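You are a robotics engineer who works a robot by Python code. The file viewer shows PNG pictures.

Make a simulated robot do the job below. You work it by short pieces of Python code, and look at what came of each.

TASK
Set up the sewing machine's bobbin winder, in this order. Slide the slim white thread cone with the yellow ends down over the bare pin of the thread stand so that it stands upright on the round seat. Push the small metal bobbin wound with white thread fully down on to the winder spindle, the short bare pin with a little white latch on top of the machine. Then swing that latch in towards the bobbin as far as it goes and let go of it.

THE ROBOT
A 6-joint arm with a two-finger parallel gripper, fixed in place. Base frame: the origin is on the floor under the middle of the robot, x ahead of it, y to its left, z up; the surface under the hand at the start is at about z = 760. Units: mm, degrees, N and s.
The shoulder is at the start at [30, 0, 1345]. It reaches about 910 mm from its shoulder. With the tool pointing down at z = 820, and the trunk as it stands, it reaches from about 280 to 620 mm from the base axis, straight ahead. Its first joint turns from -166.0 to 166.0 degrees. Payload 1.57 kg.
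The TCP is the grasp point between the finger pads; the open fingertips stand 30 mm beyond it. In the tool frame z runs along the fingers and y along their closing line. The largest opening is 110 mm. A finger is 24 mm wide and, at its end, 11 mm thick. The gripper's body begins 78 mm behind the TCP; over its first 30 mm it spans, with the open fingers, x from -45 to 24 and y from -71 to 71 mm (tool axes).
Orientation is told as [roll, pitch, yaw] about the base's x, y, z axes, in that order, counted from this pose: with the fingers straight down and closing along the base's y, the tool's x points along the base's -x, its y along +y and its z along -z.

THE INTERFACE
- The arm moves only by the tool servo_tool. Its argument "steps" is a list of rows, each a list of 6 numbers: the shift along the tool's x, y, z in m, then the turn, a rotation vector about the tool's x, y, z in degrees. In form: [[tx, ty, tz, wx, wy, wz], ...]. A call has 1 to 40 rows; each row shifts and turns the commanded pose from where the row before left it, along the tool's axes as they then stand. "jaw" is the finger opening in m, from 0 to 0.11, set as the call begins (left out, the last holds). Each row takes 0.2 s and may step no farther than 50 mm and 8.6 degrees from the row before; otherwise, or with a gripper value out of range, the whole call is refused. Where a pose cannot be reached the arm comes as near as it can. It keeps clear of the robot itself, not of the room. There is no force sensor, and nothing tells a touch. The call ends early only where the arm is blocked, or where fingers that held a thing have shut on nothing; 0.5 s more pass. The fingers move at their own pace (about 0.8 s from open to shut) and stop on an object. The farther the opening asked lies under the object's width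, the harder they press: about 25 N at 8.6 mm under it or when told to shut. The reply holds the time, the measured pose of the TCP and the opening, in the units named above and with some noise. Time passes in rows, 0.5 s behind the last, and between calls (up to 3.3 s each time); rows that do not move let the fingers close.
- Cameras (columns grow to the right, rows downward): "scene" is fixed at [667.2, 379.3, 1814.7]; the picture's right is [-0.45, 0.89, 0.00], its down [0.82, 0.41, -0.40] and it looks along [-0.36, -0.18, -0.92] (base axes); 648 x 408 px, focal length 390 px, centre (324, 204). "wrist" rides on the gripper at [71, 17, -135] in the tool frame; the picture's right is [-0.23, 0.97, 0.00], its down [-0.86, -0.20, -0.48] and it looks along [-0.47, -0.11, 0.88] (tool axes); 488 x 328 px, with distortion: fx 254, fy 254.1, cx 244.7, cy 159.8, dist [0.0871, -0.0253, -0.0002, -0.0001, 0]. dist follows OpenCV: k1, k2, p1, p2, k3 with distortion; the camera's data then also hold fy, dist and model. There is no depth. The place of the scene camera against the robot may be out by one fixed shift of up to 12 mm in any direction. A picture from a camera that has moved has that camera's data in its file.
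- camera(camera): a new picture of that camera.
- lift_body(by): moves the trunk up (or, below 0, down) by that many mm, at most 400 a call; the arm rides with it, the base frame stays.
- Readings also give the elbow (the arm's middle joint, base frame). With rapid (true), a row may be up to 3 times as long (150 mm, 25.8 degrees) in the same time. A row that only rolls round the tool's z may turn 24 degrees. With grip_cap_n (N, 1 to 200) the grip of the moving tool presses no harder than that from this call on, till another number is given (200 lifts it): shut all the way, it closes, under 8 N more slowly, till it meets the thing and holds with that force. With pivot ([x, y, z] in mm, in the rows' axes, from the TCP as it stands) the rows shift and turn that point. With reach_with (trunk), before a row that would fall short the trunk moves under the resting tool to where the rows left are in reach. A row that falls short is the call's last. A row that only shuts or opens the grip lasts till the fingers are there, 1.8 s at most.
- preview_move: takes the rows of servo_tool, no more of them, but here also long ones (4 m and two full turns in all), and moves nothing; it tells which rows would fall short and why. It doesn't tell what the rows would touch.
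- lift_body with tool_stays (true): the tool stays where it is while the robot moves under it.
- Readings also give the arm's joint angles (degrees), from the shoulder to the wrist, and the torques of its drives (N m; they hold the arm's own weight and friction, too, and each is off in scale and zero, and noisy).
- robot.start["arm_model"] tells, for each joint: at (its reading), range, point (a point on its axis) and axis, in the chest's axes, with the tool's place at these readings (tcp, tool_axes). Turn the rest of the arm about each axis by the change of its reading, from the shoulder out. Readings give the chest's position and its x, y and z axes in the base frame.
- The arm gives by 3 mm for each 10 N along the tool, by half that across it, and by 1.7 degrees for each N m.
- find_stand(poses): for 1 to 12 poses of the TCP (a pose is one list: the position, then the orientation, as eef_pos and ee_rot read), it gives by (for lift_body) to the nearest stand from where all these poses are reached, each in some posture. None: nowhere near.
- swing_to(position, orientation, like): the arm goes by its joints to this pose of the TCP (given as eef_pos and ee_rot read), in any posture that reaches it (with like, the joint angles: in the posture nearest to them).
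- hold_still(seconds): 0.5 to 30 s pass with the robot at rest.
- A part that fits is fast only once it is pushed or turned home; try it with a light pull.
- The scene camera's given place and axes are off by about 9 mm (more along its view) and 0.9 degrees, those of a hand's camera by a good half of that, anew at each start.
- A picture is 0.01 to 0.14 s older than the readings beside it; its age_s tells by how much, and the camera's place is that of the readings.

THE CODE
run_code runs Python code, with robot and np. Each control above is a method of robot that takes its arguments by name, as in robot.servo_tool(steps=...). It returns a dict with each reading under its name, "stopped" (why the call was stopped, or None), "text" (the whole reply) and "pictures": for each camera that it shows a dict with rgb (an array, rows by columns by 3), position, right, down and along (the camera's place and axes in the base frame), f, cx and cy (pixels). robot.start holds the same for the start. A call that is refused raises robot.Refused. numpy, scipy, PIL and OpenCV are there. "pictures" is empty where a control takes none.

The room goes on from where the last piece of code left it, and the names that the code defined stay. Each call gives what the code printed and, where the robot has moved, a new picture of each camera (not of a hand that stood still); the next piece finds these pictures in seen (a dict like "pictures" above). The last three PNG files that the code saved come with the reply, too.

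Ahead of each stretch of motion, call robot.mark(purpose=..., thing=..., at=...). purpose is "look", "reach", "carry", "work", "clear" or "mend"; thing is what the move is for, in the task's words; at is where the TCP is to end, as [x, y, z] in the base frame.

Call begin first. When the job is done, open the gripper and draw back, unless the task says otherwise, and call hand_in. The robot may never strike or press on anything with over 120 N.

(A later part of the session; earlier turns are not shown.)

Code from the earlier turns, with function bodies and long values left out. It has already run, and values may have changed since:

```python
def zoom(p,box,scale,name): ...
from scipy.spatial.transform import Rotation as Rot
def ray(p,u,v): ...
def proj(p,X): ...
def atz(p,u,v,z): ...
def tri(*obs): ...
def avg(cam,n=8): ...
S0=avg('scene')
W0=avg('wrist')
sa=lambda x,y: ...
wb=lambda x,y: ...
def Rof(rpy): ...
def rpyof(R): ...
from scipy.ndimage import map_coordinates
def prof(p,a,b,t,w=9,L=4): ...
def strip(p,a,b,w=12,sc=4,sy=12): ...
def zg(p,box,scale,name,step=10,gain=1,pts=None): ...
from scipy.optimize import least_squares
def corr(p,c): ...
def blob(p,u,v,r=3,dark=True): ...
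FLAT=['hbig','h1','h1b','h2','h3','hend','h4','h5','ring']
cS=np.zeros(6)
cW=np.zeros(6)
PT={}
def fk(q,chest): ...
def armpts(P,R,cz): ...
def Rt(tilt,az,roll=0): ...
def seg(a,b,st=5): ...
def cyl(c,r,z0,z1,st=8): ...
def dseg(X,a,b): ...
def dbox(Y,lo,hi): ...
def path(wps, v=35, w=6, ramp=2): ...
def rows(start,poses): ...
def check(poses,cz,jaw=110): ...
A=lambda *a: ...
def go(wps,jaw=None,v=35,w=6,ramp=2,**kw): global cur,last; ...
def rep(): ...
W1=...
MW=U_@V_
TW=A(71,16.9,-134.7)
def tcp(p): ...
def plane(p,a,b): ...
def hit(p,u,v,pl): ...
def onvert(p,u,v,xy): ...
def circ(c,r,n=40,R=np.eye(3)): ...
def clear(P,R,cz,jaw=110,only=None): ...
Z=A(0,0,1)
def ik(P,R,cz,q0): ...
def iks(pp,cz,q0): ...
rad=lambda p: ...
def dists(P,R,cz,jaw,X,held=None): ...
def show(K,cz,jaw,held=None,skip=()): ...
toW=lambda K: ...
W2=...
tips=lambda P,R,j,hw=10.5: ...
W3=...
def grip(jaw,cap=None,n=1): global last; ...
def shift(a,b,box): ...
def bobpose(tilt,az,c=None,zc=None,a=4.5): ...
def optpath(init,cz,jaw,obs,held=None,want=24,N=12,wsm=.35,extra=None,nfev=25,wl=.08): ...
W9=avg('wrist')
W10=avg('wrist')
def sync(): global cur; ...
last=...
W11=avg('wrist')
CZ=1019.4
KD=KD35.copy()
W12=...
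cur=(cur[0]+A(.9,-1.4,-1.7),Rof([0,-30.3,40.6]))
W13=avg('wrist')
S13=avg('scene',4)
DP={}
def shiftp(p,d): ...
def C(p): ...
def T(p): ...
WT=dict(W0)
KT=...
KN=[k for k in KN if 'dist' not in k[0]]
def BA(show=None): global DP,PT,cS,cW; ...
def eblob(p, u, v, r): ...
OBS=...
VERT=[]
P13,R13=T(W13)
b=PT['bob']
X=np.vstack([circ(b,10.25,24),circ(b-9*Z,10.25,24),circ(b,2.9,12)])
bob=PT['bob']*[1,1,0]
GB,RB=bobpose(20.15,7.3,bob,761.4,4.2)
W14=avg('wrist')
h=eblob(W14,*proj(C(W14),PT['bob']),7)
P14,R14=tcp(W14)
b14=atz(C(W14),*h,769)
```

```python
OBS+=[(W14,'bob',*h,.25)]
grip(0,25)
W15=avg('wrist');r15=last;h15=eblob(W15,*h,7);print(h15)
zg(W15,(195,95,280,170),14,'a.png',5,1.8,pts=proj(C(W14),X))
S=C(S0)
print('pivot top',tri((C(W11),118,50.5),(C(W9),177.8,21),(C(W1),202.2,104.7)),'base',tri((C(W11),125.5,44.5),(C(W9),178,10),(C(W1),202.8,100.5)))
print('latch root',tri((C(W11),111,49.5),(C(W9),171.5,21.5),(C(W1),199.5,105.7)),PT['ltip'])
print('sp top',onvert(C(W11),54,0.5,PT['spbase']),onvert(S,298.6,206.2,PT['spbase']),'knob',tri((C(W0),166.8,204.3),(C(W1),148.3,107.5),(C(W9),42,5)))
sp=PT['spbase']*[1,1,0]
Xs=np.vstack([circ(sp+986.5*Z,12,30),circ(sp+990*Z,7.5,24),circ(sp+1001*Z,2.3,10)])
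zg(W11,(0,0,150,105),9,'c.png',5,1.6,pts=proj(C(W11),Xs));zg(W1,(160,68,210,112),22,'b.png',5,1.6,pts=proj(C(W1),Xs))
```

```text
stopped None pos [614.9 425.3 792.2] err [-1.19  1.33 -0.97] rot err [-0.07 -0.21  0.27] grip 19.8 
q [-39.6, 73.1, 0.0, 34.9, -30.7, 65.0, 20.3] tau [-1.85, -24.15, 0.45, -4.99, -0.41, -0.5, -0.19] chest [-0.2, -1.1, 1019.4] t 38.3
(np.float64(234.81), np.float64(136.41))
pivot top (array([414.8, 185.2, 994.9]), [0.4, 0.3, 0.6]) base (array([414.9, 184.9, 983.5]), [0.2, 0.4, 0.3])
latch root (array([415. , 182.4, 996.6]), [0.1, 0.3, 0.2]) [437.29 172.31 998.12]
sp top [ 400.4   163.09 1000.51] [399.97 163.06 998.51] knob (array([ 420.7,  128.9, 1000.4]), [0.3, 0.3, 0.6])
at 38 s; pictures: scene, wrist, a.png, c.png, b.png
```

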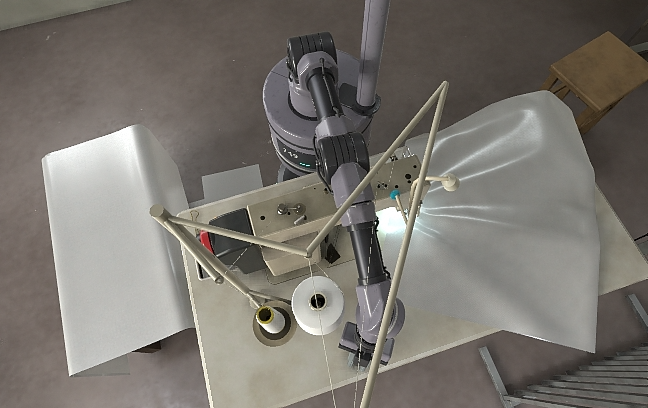

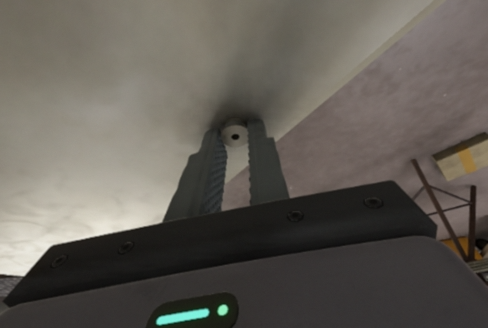

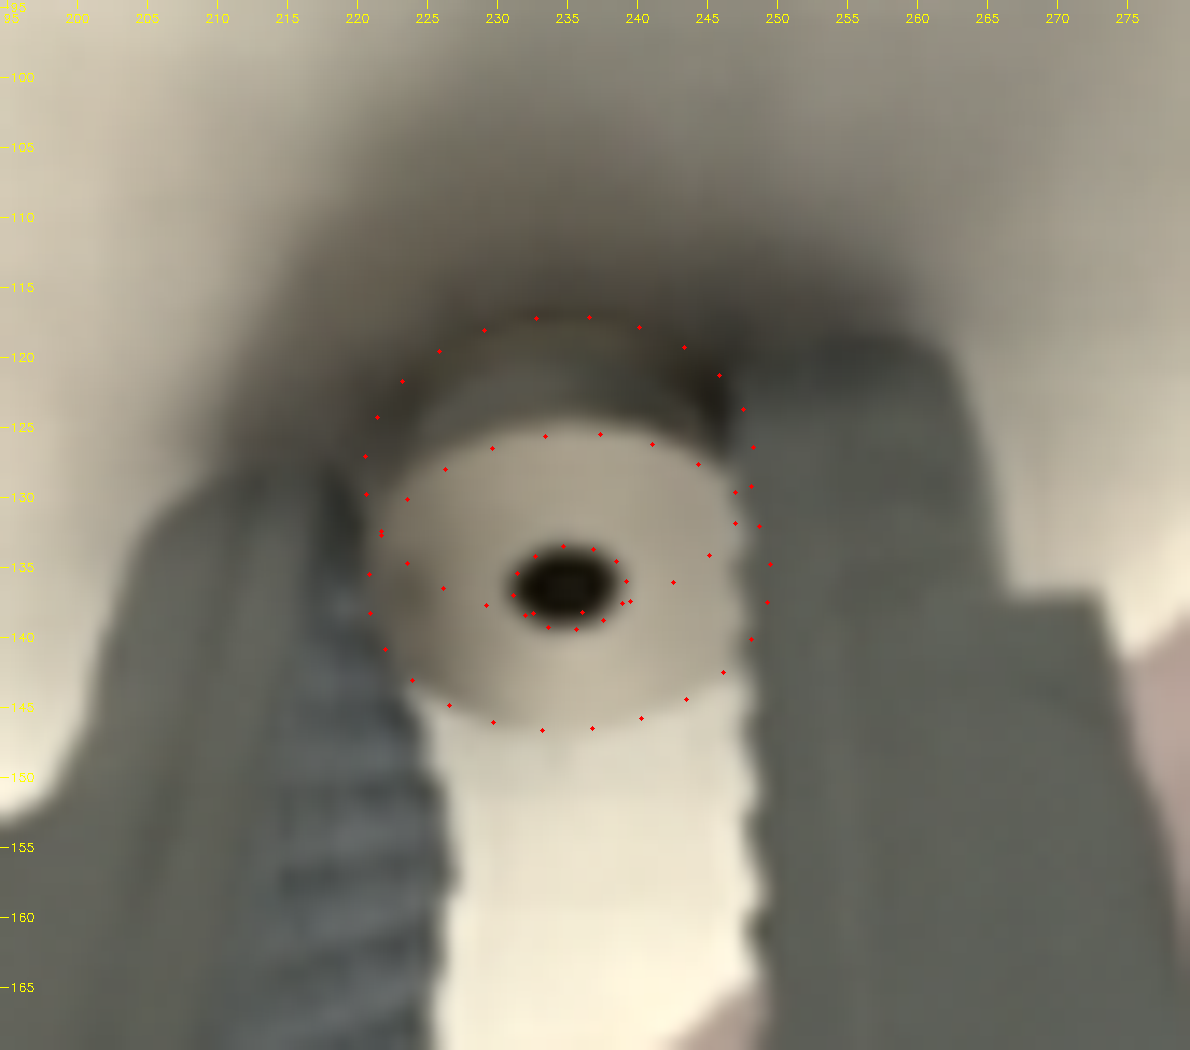

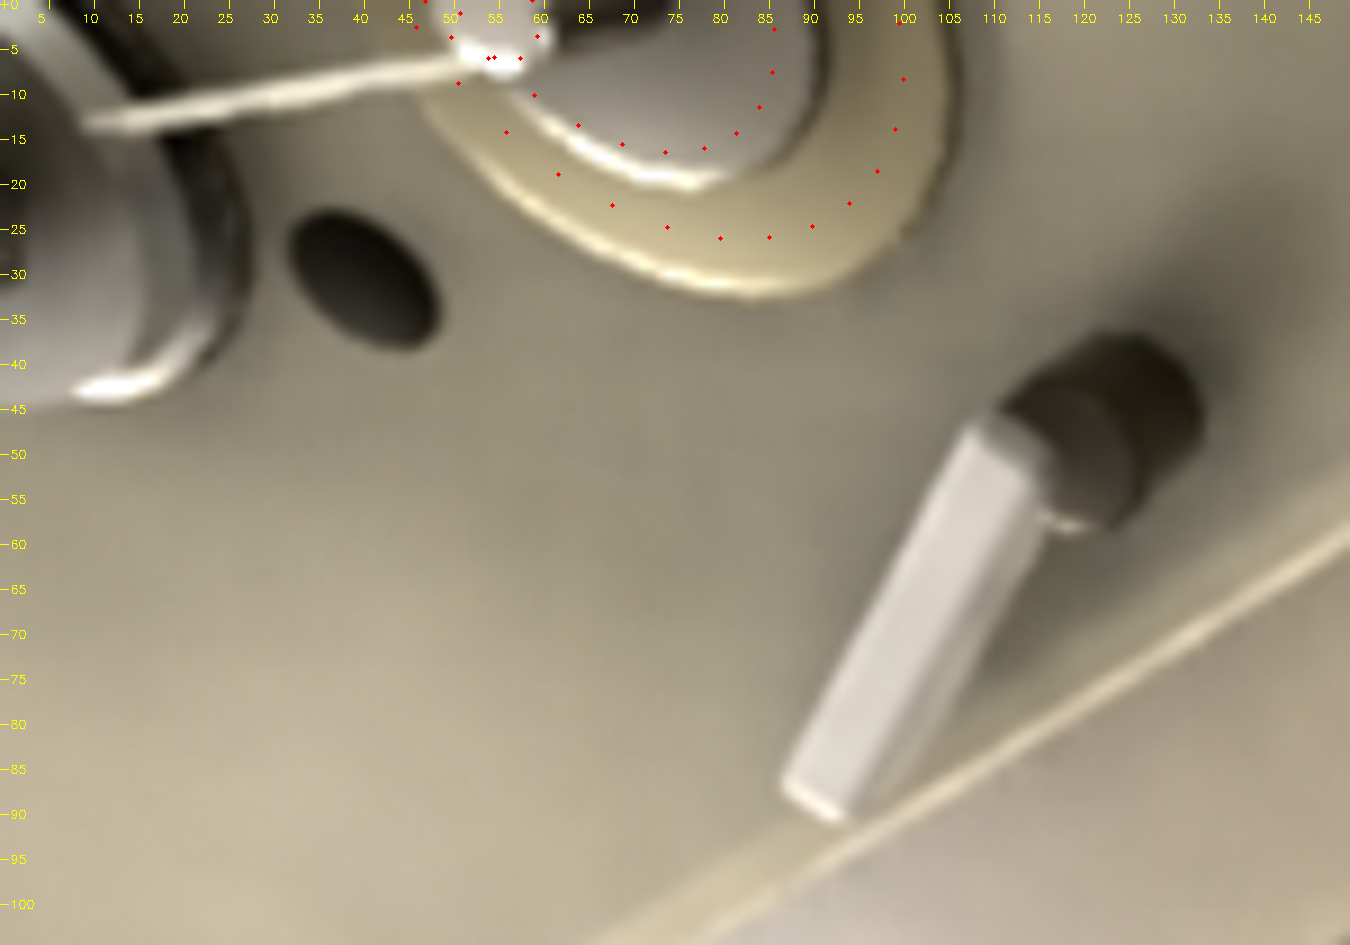

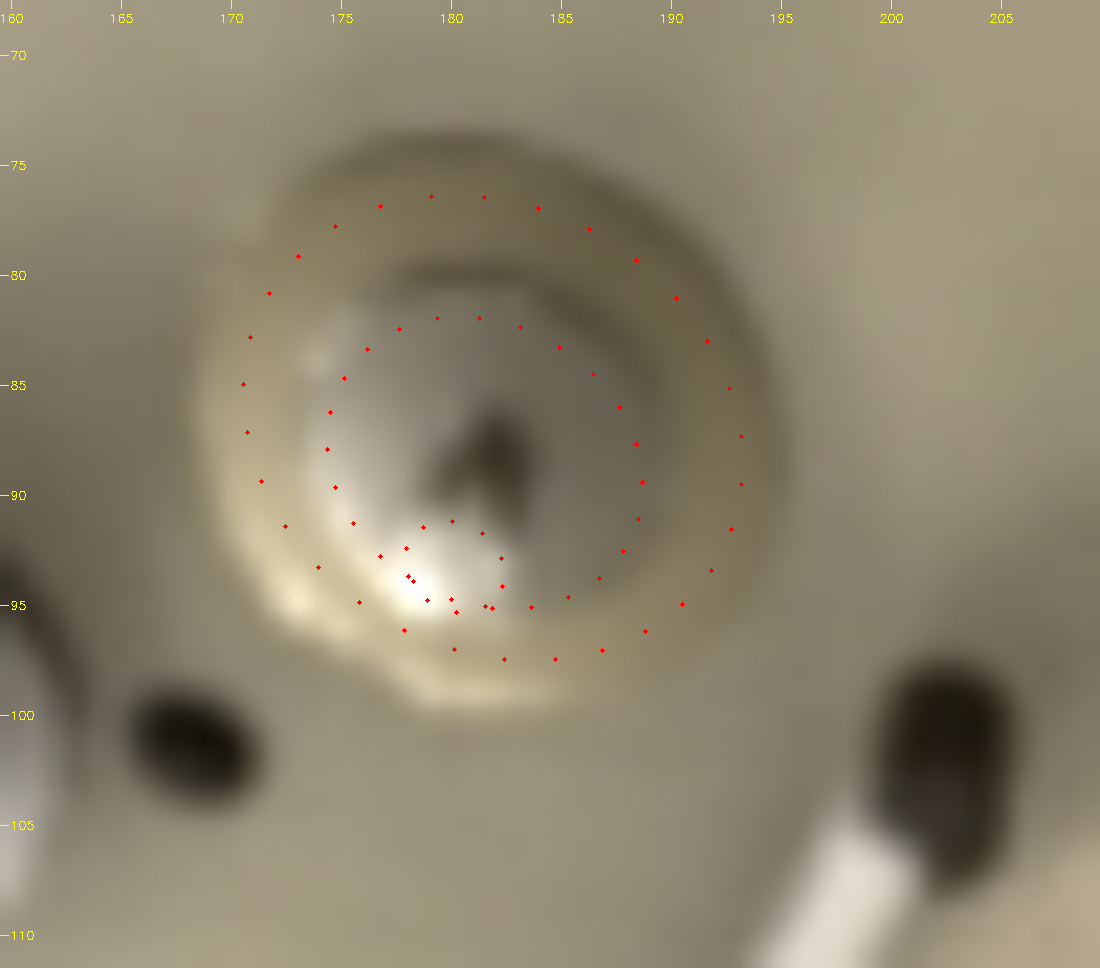

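```python
BA(['bob','spbase'])
P14,R14=T(W14);bt0=R14.T@(PT['bob']-P14);upT=R14.T@Z
def inhand(h): 
    o,d=ray(corr(WT,cW),*h);return o+d*((bt0-o)@upT)/(d@upT)
bT=inhand(h15);print(bt0,bT,rpyof(R14))
sp=PT['spbase']*[1,1,0]+A(.2,.1,0)
RS=Rt(20.15,45);HS=sp+(1018+9)*Z-RS@bT;print(HS)
back=KD[18:2:-1].copy()
wp=[(cur[0]+A(1,1.5,9),cur[1])]+toW(back)+[(A(459,250,990),Rt(12,30)),(A(452,232,1030),Rt(16,34)),(A(428,198,1053),Rt(19,40)),(HS,RS)]
pp=path([cur]+wp,24,4.8);check(pp,CZ,20)
t=robot.preview_move(steps=rows(cur,pp))['text'];print(t)
if 'would fall short' not in t:
    robot.mark(purpose='carry',thing='small metal bobbin',at=[round(float(x)) for x in HS-15*Z])
    go(wp,v=24,w=4.8);sync()
    W16=avg('wrist',12);S16=avg('scene',12);r16=last
    h16=eblob(W16,*h15,7);print(h16)
    Xs=np.vstack([circ(sp+986*Z,14.5,30),circ(sp+988.5*Z,8.7,24),circ(sp+1001*Z,2.6,10)])
    zg(W16,(160,60,290,160),10,'a.png',5,1.6,pts=proj(C(W16),Xs));zg(S16,(270,180,330,230),20,'b.png',5,1.3);zg(W16,(0,0,488,250),3,'c.png',20,1.4,pts=proj(C(W16),[PT[n] for n in('h3','h4','h5','hend','ring','ltip')]))
```

```text
cS [ 0.91 -5.94 24.18 -1.27 -1.27 -0.18] cW [ 5.3   1.23 -8.38 -0.11  0.13  0.14] sd [0.44 0.44 0.78 0.1  0.11 0.16] cost 25.75776978734983 97
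bob [620.65 424.93 768.94] [0.99 0.51 1.03]
spbase [400.02 162.9  985.63] [0.9  0.73 1.75]
[ 3.65 -0.45 24.12] [ 3.59 -0.21 24.15] [  0.06 -20.11   7.26]
[ 396.57  159.65 1050.91]
33 {'rods': (130, 'wj', 26), 'pole': (124, 'body', 26), 'big': (8, 'body', 9), 'thread': (3, 'fore', 9), 'lamp': (71, 'wj', 12), 'mach': (8, 'cam', 20), 'knobs': (9, 'fing', 32), 'thread2': (16, 'wj', 7), 'cone': (115, 'body', 19), 'seat': (54, 'body', 8), 'pin': (130, 'body', 19), 'bbox': (31, 'fing', 23), 'thread3': (18, 'body', 28), 'reach': (9, '', 1)}
every row is in reach
stopped None pos [ 396.7  160.2 1050.6] err [ 0.13  0.55 -0.31] rot err [ 0.11 -0.11  0.1 ] grip 19.8 
q [-18.0, -3.5, 0.0, 115.5, -3.8, 58.8, -49.1] tau [-1.3, -7.22, 0.33, -4.92, -0.03, -0.46, -0.15] chest [-0.3, -1.1, 1019.4] t 45.3
fk [ 396.49  158.72 1051.58] [  0.01 -20.4   45.15] cam [ 396.19  158.92 1050.64] [  0.04 -20.32  45.22] cur [ 396.57  159.65 1050.91] [  0.   -20.15  45.  ]
(np.float64(234.93), np.float64(136.32))
at 45 s; pictures: scene, wrist, a.png, b.png, c.png
```

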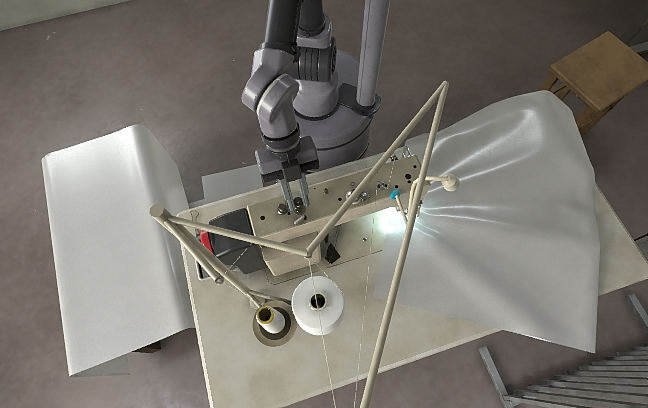

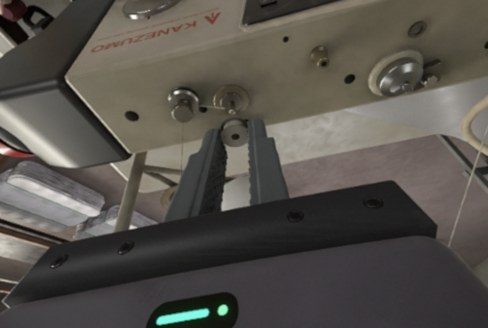

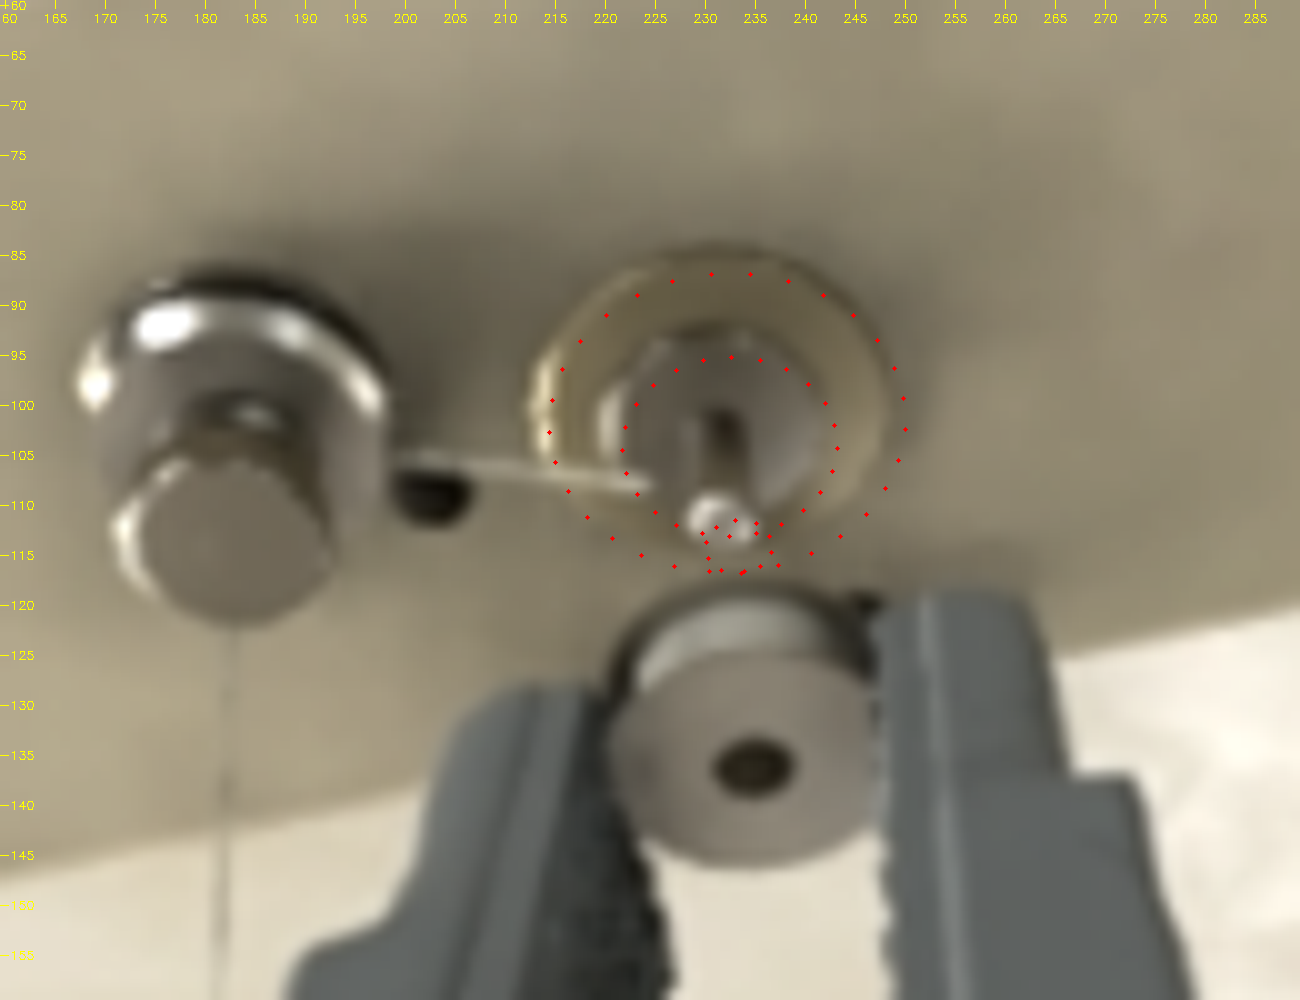

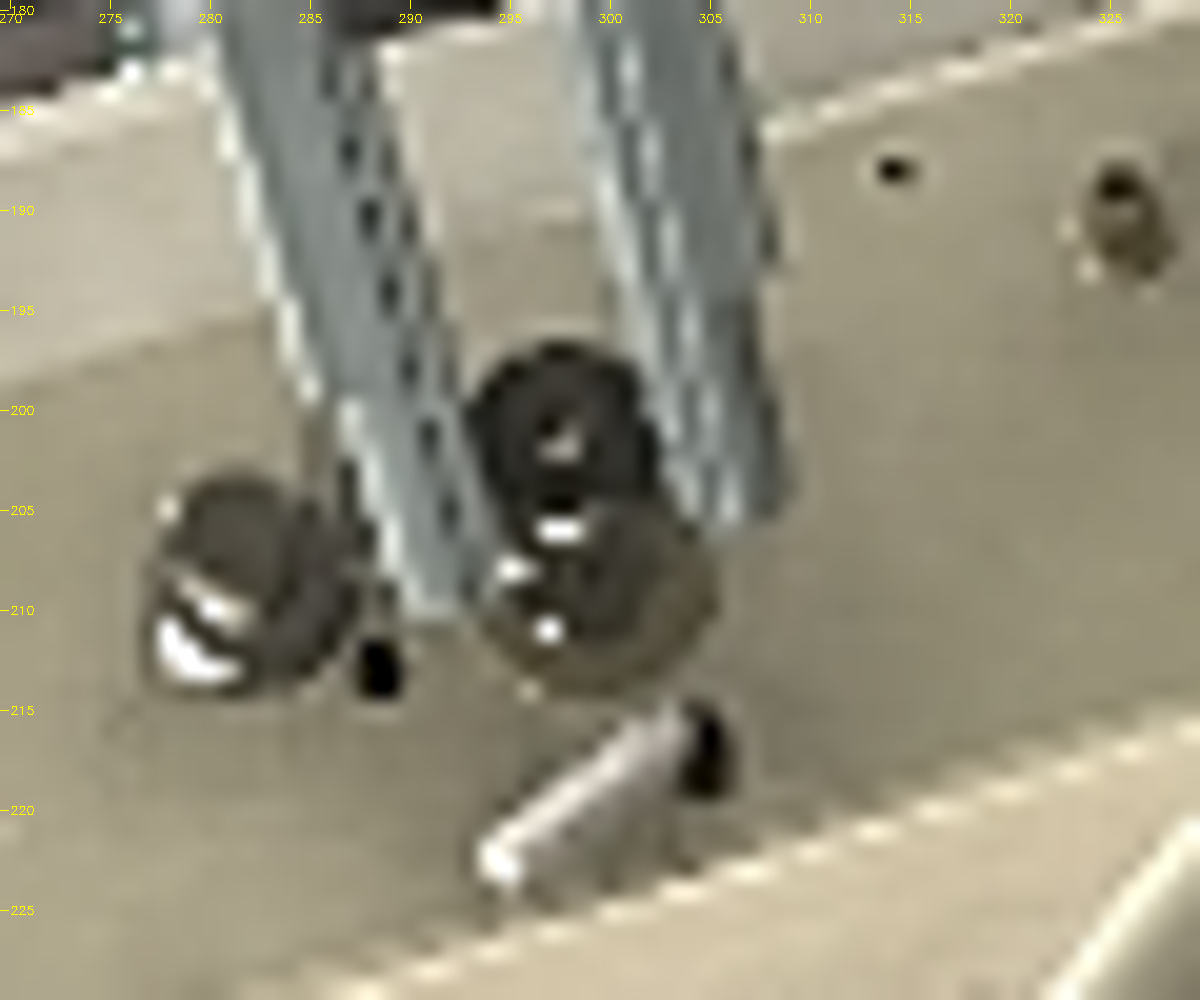

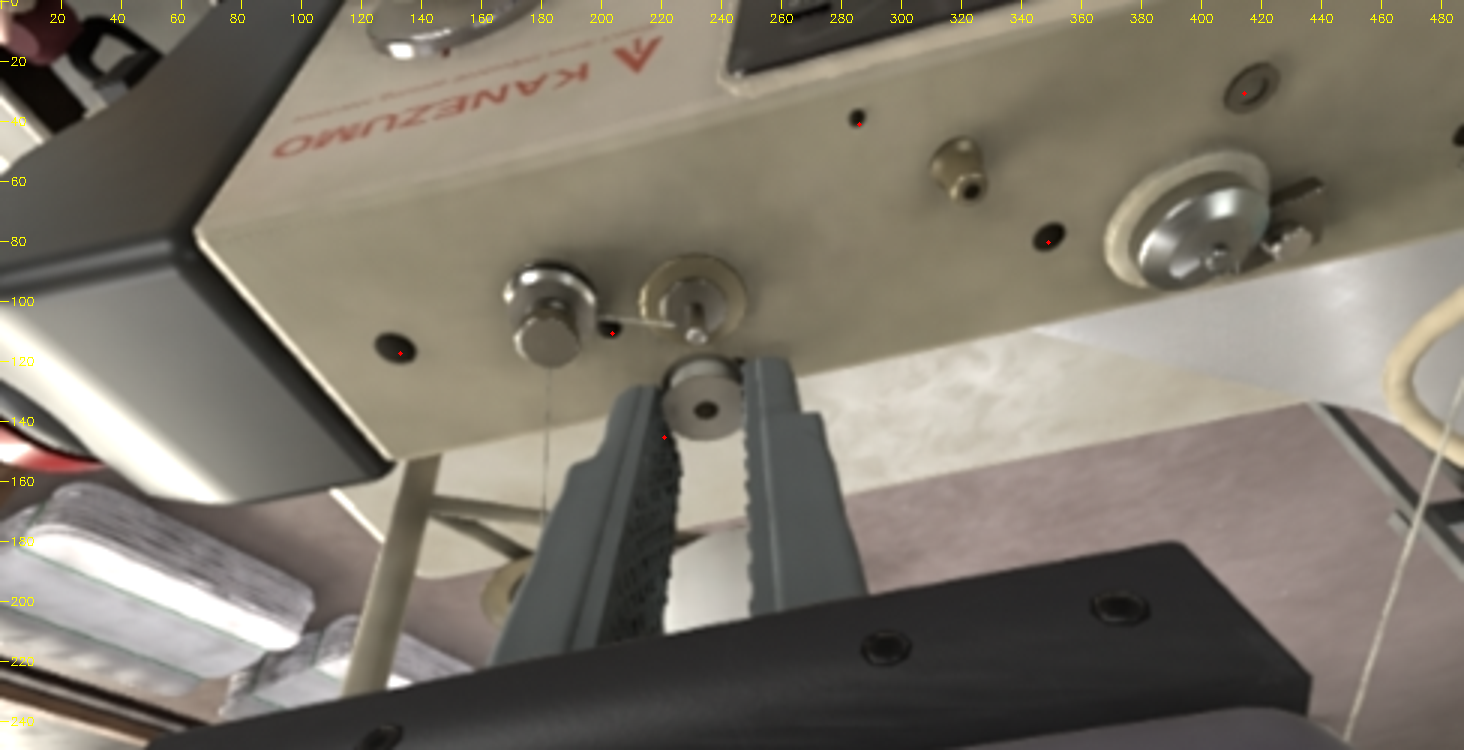

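```python
n_=len(OBS)
for n,q,r in[('hend',(131.5,115.3),10),('h5',(285.3,38.8),5),('h3',(349.3,78.4),8)]:
    e=eblob(W16,*q,r);print(n,e);OBS.append((W16,n,*e,.25))
OBS+=[(W16,'h4',202.7,109,.4),(W16,'ring',416.8,28.6,.5),(W16,'spbase',230.7,99.5,.5),(W16,'sptop',231.7,111.6,.3),(W11,'sptop',54.3,.8,.8),(W1,'sptop',180.2,93.4,.6),(S0,'sptop',298.6,206.2,.4)]
OBS+=[(W16,'bh',*h16,.15),(S16,'bh',297.55,201.1,.25)]
OBS+=[(W16,'knob',182.3,113.3,.5),(W1,'knob',148.3,107.5,.5),(W0,'knob',166.8,204.3,.5),(W16,'nip',323.2,63.2,.4),(W1,'nip',215.3,29.5,.5),(S0,'nip',325.3,188.9,.3)]
VERT=[('spbase','sptop')]
BA()
P16,R16=T(W16);print(P16,rpyof(R16))
P14,R14=T(W14);bt0=R14.T@(PT['bob']-P14);upT=R14.T@Z;bT=inhand(h16)
print('in hand from pick',bT,'from two views',R16.T@(PT['bh']-P16))
Az=Rot.from_euler('z',45,degrees=True).as_matrix()
print('offset (along,left,up) by pick',Az.T@(P16+R16@bT-PT['sptop']),'by views',Az.T@(PT['bh']-PT['sptop']))
sp=PT['sptop']*[1,1,0];zm=PT['h4'][2]
Xs=np.vstack([circ(sp+(zm+1.5)*Z,14.5,30),circ(sp+(zm+4)*Z,8.7,24),circ(PT['sptop'],2.7,10)])
Xb=np.vstack([circ(PT['bh'],10.5,30),circ(PT['bh']-9*Z,10.5,30),circ(PT['bh'],3,12)])
zg(W16,(205,78,265,150),15,'a.png',5,1.8,pts=proj(C(W16),np.vstack([Xs,Xb])));zg(S16,(285,190,315,220),32,'b.png',5,1.5,pts=proj(C(S16),np.vstack([Xs[:30],Xb])));zg(W11,(30,0,120,50),14,'c.png',5,1.6,pts=proj(C(W11),Xs))
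```

```text
hend (np.float64(131.55), np.float64(115.58))
h5 (np.float64(285.32), np.float64(38.84))
h3 (np.float64(349.32), np.float64(78.5))
cS [ 1.36 -6.15 23.37 -1.27 -1.31 -0.2 ] cW [ 5.34  1.1  -8.25 -0.14  0.11  0.11] sd [0.43 0.43 0.76 0.1  0.11 0.14] cost 31.700936568706727 123
bh [ 399.91  162.82 1027.68] [0.6  0.52 0.88]
bob [620.86 424.86 768.72] [0.98 0.5  1.02]
cloth [458.94 393.79 761.76] [2.07 2.64 4.6 ]
conetop [511.8 395.5 900.8] [0.82 0.64 0.75]
h1 [186.28 352.53 984.71] [0.83 0.85 0.96]
h1b [228.34 355.86 984.72] [0.83 0.81 0.95]
h2 [252.65 334.71 984.72] [0.83 0.79 0.95]
h3 [338.08 233.04 984.7 ] [0.54 0.54 0.89]
h4 [419.83 146.48 984.36] [0.61 0.52 0.89]
h5 [340.16 169.59 984.57] [0.56 0.52 0.91]
hbig [217.21 348.65 984.6 ] [0.81 0.82 0.95]
hend [454.59  99.56 984.33] [0.8  0.61 0.92]
knob [ 418.77  129.37 1002.36] [0.97 0.59 1.32]
ltip [437.09 172.15 998.24] [0.93 0.61 1.52]
nip [336.05 196.32 998.66] [0.56 0.56 1.03]
poleb [615.35 125.69 743.02] [3.99 4.32 9.68]
ring [290.79 242.72 984.92] [0.62 0.73 0.92]
seat [637.53 226.77 923.31] [1.25 0.72 1.1 ]
spbase [400.66 162.3  983.7 ] [0.57 0.48 1.04]
sptop [400.66 162.3  999.25] [0.57 0.48 0.89]
[ 396.91  159.77 1050.86] [  0.01 -20.36  45.24]
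in hand from pick [ 3.56 -0.16 24.42] from two views [ 4.05  0.01 23.22]
offset (along,left,up) by pick [ 0.72  0.74 27.48] by views [-0.16  0.9  28.43]
at 45 s; pictures: a.png, b.png, c.png
```

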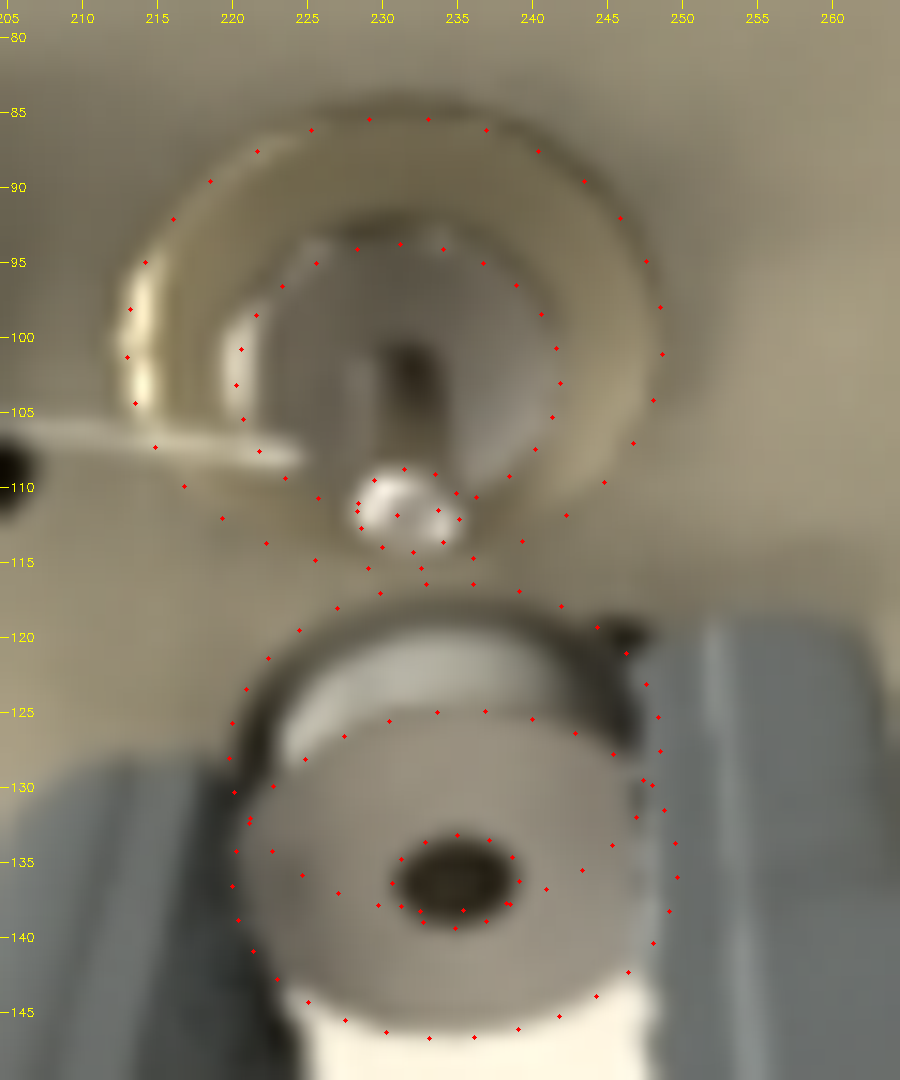

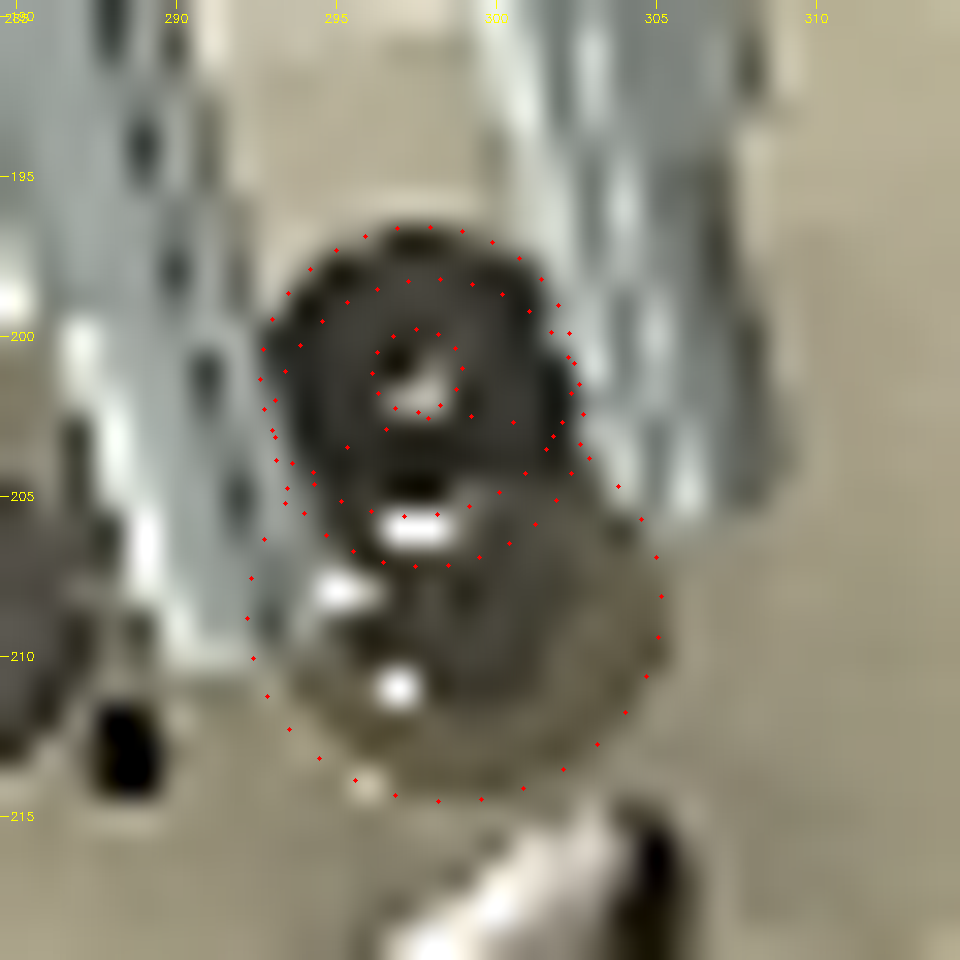

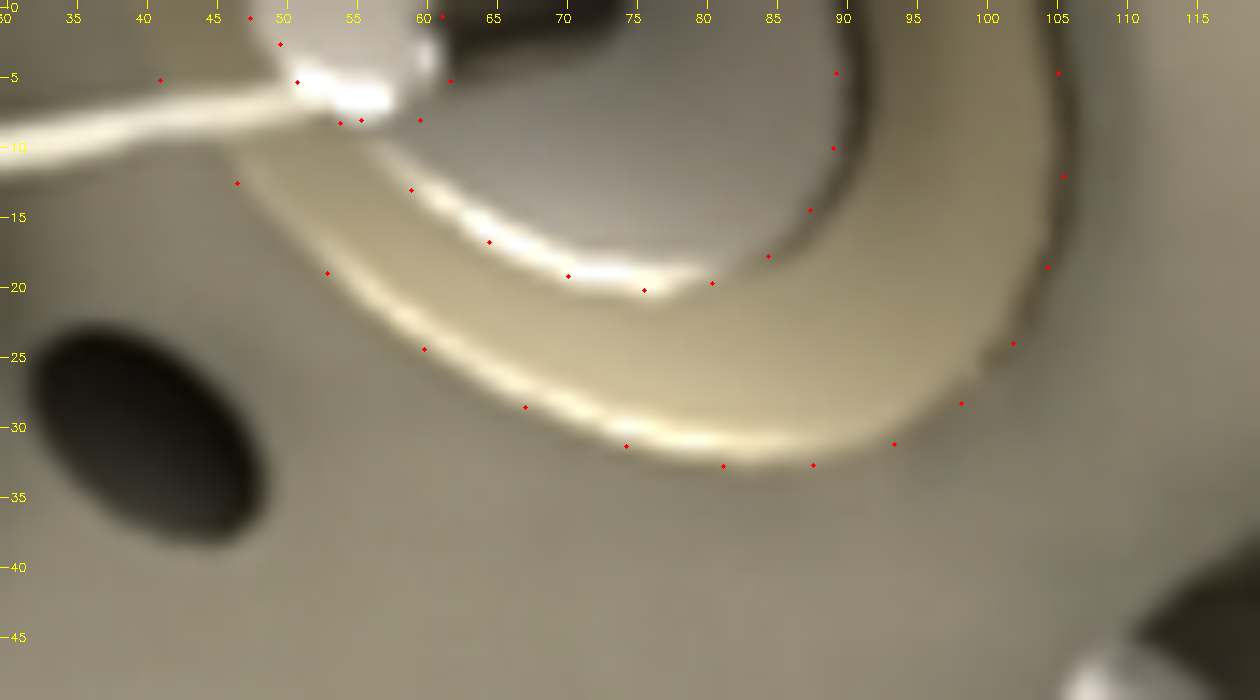

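```python
bT=.35*bT+.65*(R16.T@(PT['bh']-P16))
# reference points lying exactly on the rays of the hover picture
REF={};V16=C(W16)
for n,r in[('hend',10),('h5',5),('h3',8)]:
    e=eblob(W16,*proj(V16,PT[n]),r);REF[n]=(atz(V16,*e,PT[n][2]),r)
def locate(p):
    c0=corr(p,cW);obs=[]
    for n,(X,r) in REF.items():
        k=np.linalg.norm(X-V16['position'])/np.linalg.norm(X-c0['position']);e=eblob(p,*proj(c0,X),r*k+1.5);e=eblob(p,*e,r*k);obs.append((X,e))
    f=lambda d:np.r_[np.concatenate([(proj(corr(shiftp(p,d),cW),X)-e)/.12 for X,e in obs]),d/[1.2,1.2,1.2,.08,.08,.08]]
    o=least_squares(f,np.zeros(6));DP[id(p)]=o.x;P,R=T(p)
    print('fit',o.x,'res',o.fun[:6]*.12,'TCP',P,rpyof(R));return P,R
def state():
    p=avg('wrist',8);P,R=locate(p);h=eblob(p,*h16,7)
    print('hole px shift',np.array(h)-h16,'bobbin bottom vs spindle top (along,left,up)',Az.T@(P+R@(bT-9*upT)-PT['sptop']));return p
state()
go([(cur[0]+Az@A(-.1,-.85,-16),Rt(19.95,45))],v=7,ramp=1)
W17=state();S17=avg('scene',12);P17,R17=T(W17);b=P17+R17@bT
Xb=np.vstack([circ(b,10.5,30),circ(b,3,12)])
zg(W17,(195,88,275,160),14,'a.png',5,1.8,pts=proj(C(W17),Xs));zg(S17,(285,190,315,220),32,'b.png',5,1.5,pts=proj(C(S17),np.vstack([Xs[:30],Xb])))
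```

```text
fit [ 0.72  0.81  0.2   0.   -0.02  0.02] res [ 0.    0.01  0.    0.   -0.01 -0.01] TCP [ 396.93  159.77 1050.87] [  0.02 -20.34  45.24]
hole px shift [ 0.   -0.01] bobbin bottom vs spindle top (along,left,up) [ 0.18  0.83 19.11]
stopped None pos [ 397.1  159.3 1034.1] err [-0.    0.32 -0.81] rot err [ 0.18 -0.18  0.2 ] grip 19.8 
q [-17.9, -2.5, 0.0, 117.6, -2.3, 55.4, -48.9] tau [-1.41, -7.19, 0.48, -4.92, 0.09, -0.52, -0.23] chest [-0.2, -1.1, 1019.4] t 46.5
fit [ 0.55 -0.79 -0.03 -0.07 -0.06  0.24] res [ 0.04  0.08 -0.13  0.05  0.1  -0.14] TCP [ 397.07  158.75 1034.17] [ -0.05 -20.24  45.39]
hole px shift [0.04 0.  ] bobbin bottom vs spindle top (along,left,up) [-0.48 -0.02  2.39]
at 46 s; pictures: scene, wrist, a.png, b.png
```

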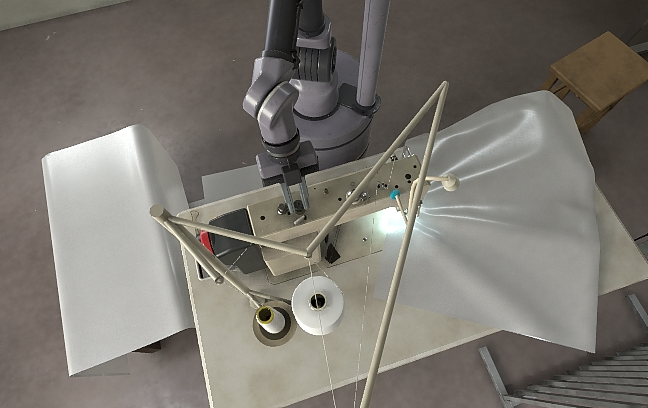

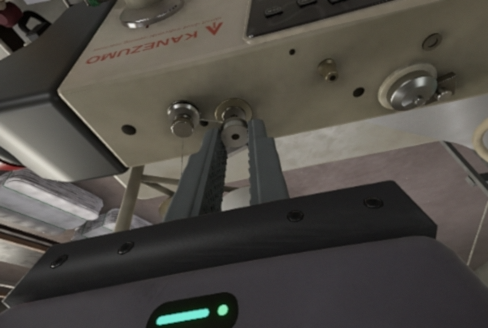

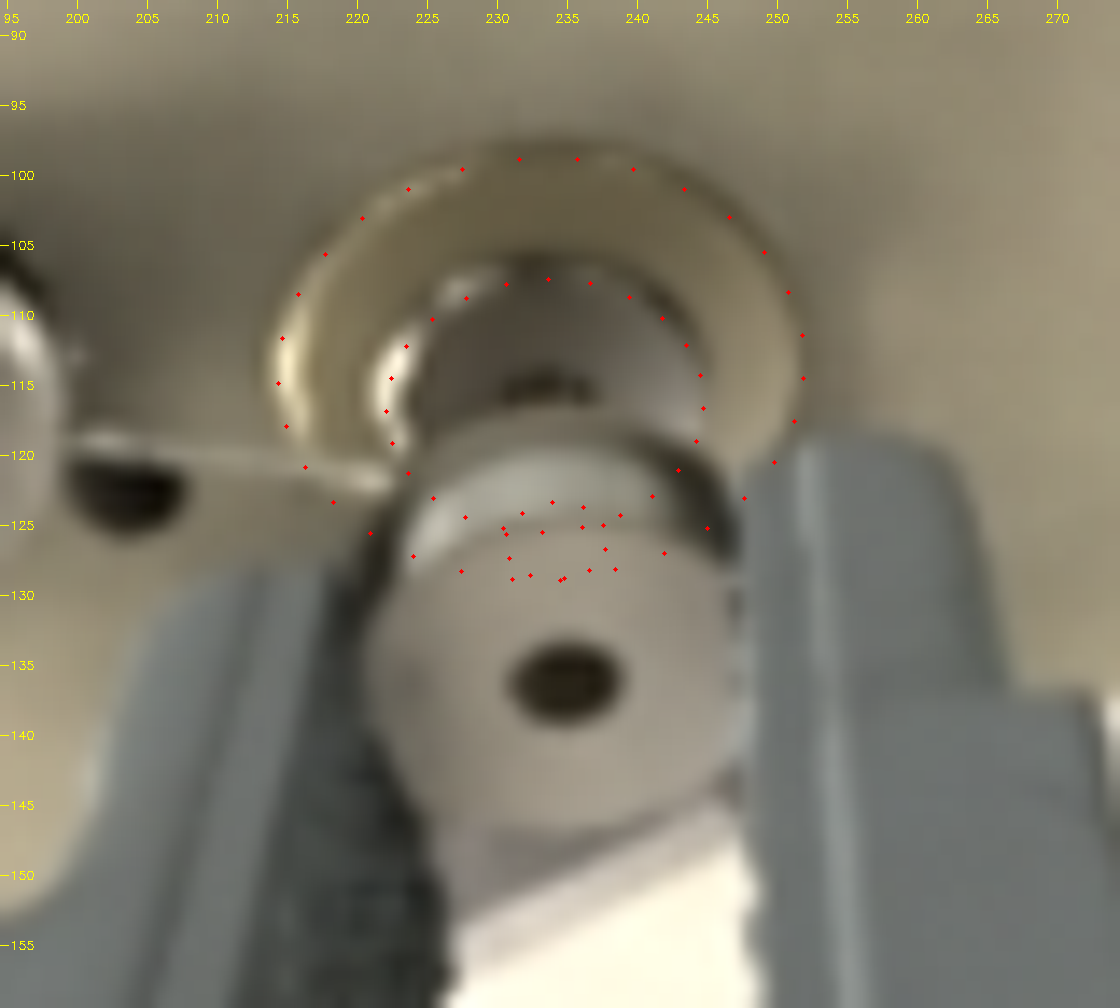

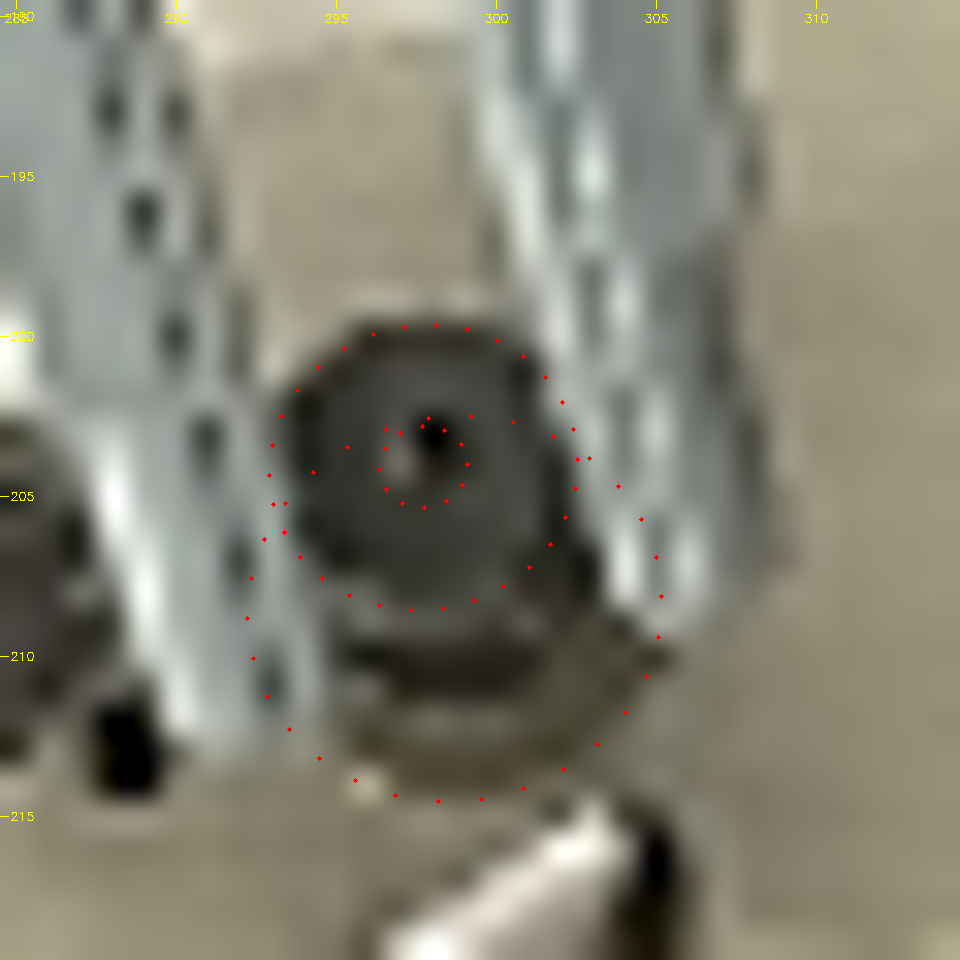

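```python
robot.mark(purpose='work',thing='small metal bobbin',at=[round(float(x)) for x in cur[0]-15*Z])
p0=cur[0].copy()
go([(p0+Az@A(.55,0,-1.5),cur[1]),(p0+Az@A(.6,0,-7),cur[1])],v=2,ramp=1)
W18=state()
zg(W18,(195,88,275,160),14,'a.png',5,1.8,pts=proj(C(W18),Xs))
```

```text
stopped None pos [ 396.9  159.7 1026.6] err [-0.62  0.29 -1.31] rot err [ 0.18 -0.18  0.2 ] grip 19.8 
q [-17.9, -2.1, 0.0, 118.5, -1.6, 54.0, -48.9] tau [-1.73, -8.21, 0.32, -4.46, -0.06, -0.38, -0.16] chest [-0.2, -1.1, 1019.4] t 47.8
fit [-0.43 -0.7   0.37 -0.08 -0.08  0.25] res [ 0.04  0.11 -0.11  0.01  0.08 -0.12] TCP [ 397.39  158.7  1027.35] [ -0.05 -20.18  45.41]
hole px shift [-0.15 -0.51] bobbin bottom vs spindle top (along,left,up) [-0.33 -0.28 -4.43]
at 48 s; pictures: scene, wrist, a.png
```

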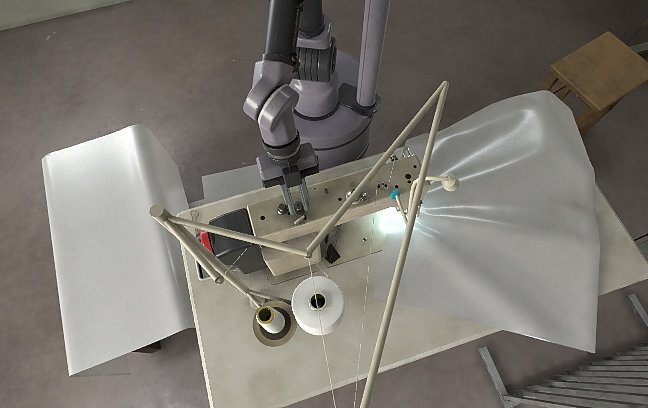

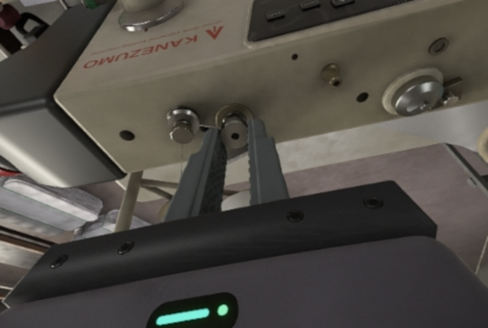

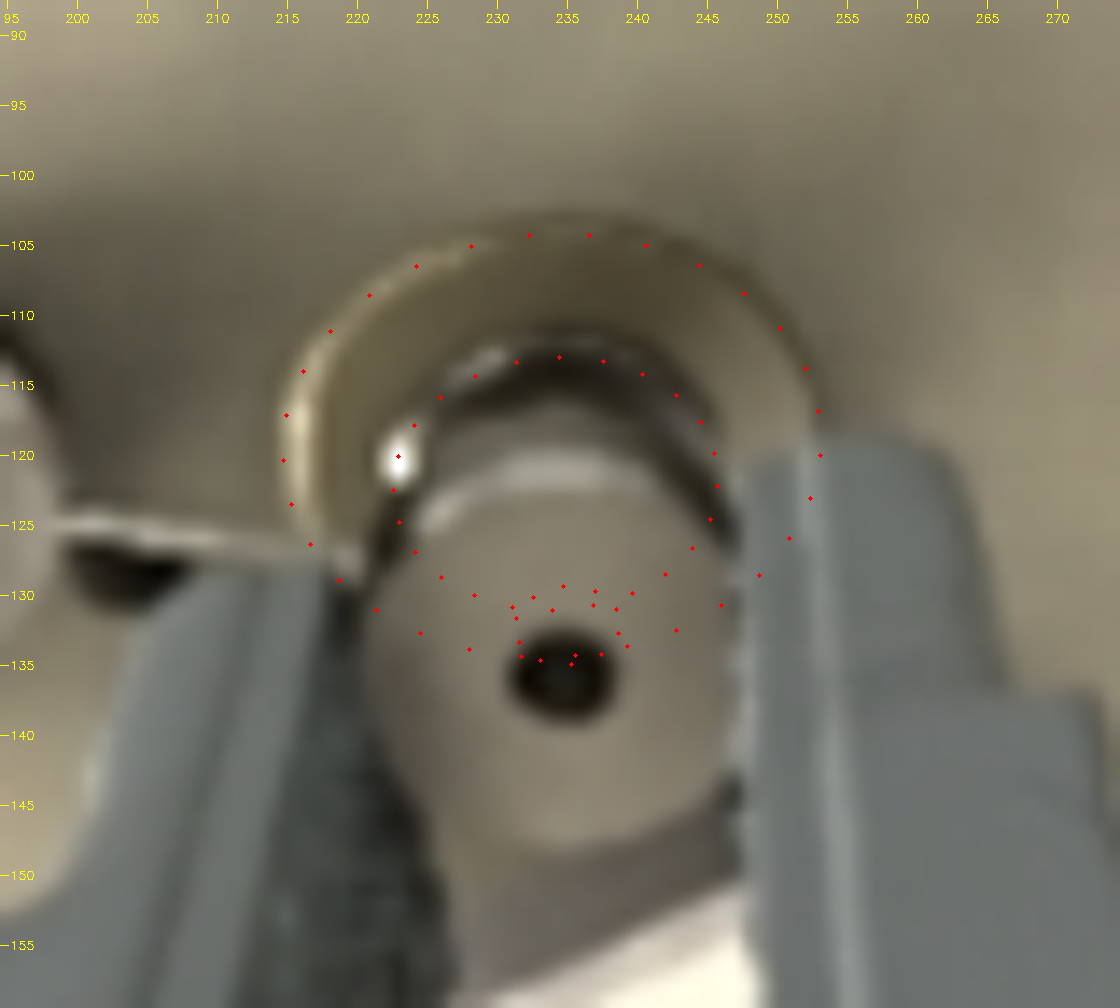

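```python
S18=avg('scene',8)
go([(cur[0]+Az@A(1.15,.2,-.5),cur[1])],v=1,ramp=0)
W19=state()
def bobc(p,tilt):
    P,R=T(p);Rb=Az@Rot.from_euler('y',-tilt,degrees=True).as_matrix();c=P+R@bT-1.5*Z
    return np.vstack([circ(c+Rb@[0,0,1.5],10.4,30,Rb),circ(c+Rb@[0,0,-7.5],10.4,30,Rb)[9:22]])
zg(W18,(205,100,265,160),15,'b.png',5,1.8,pts=proj(C(W18),bobc(W18,13)));zg(W19,(205,100,265,160),15,'a.png',5,1.8,pts=proj(C(W19),bobc(W19,0)))
```

```text
stopped None pos [ 396.7  159.4 1027. ] err [-1.5  -0.96 -0.41] rot err [ 0.04 -0.17  0.17] grip 19.8 
q [-18.1, -2.0, 0.0, 118.3, -1.8, 54.0, -48.5] tau [-2.1, -7.64, 0.2, -5.33, 0.34, -0.47, -0.26] chest [-0.2, -1.2, 1019.4] t 48.4
fit [ 0.78 -0.1   1.05 -0.06 -0.1   0.22] res [ 0.05  0.13 -0.09 -0.05  0.05 -0.06] TCP [ 397.45  159.21 1027.46] [ -0.04 -20.05  45.39]
hole px shift [-0.14 -0.35] bobbin bottom vs spindle top (along,left,up) [-0.    0.04 -4.32]
at 48 s; pictures: scene, wrist, b.png, a.png
```

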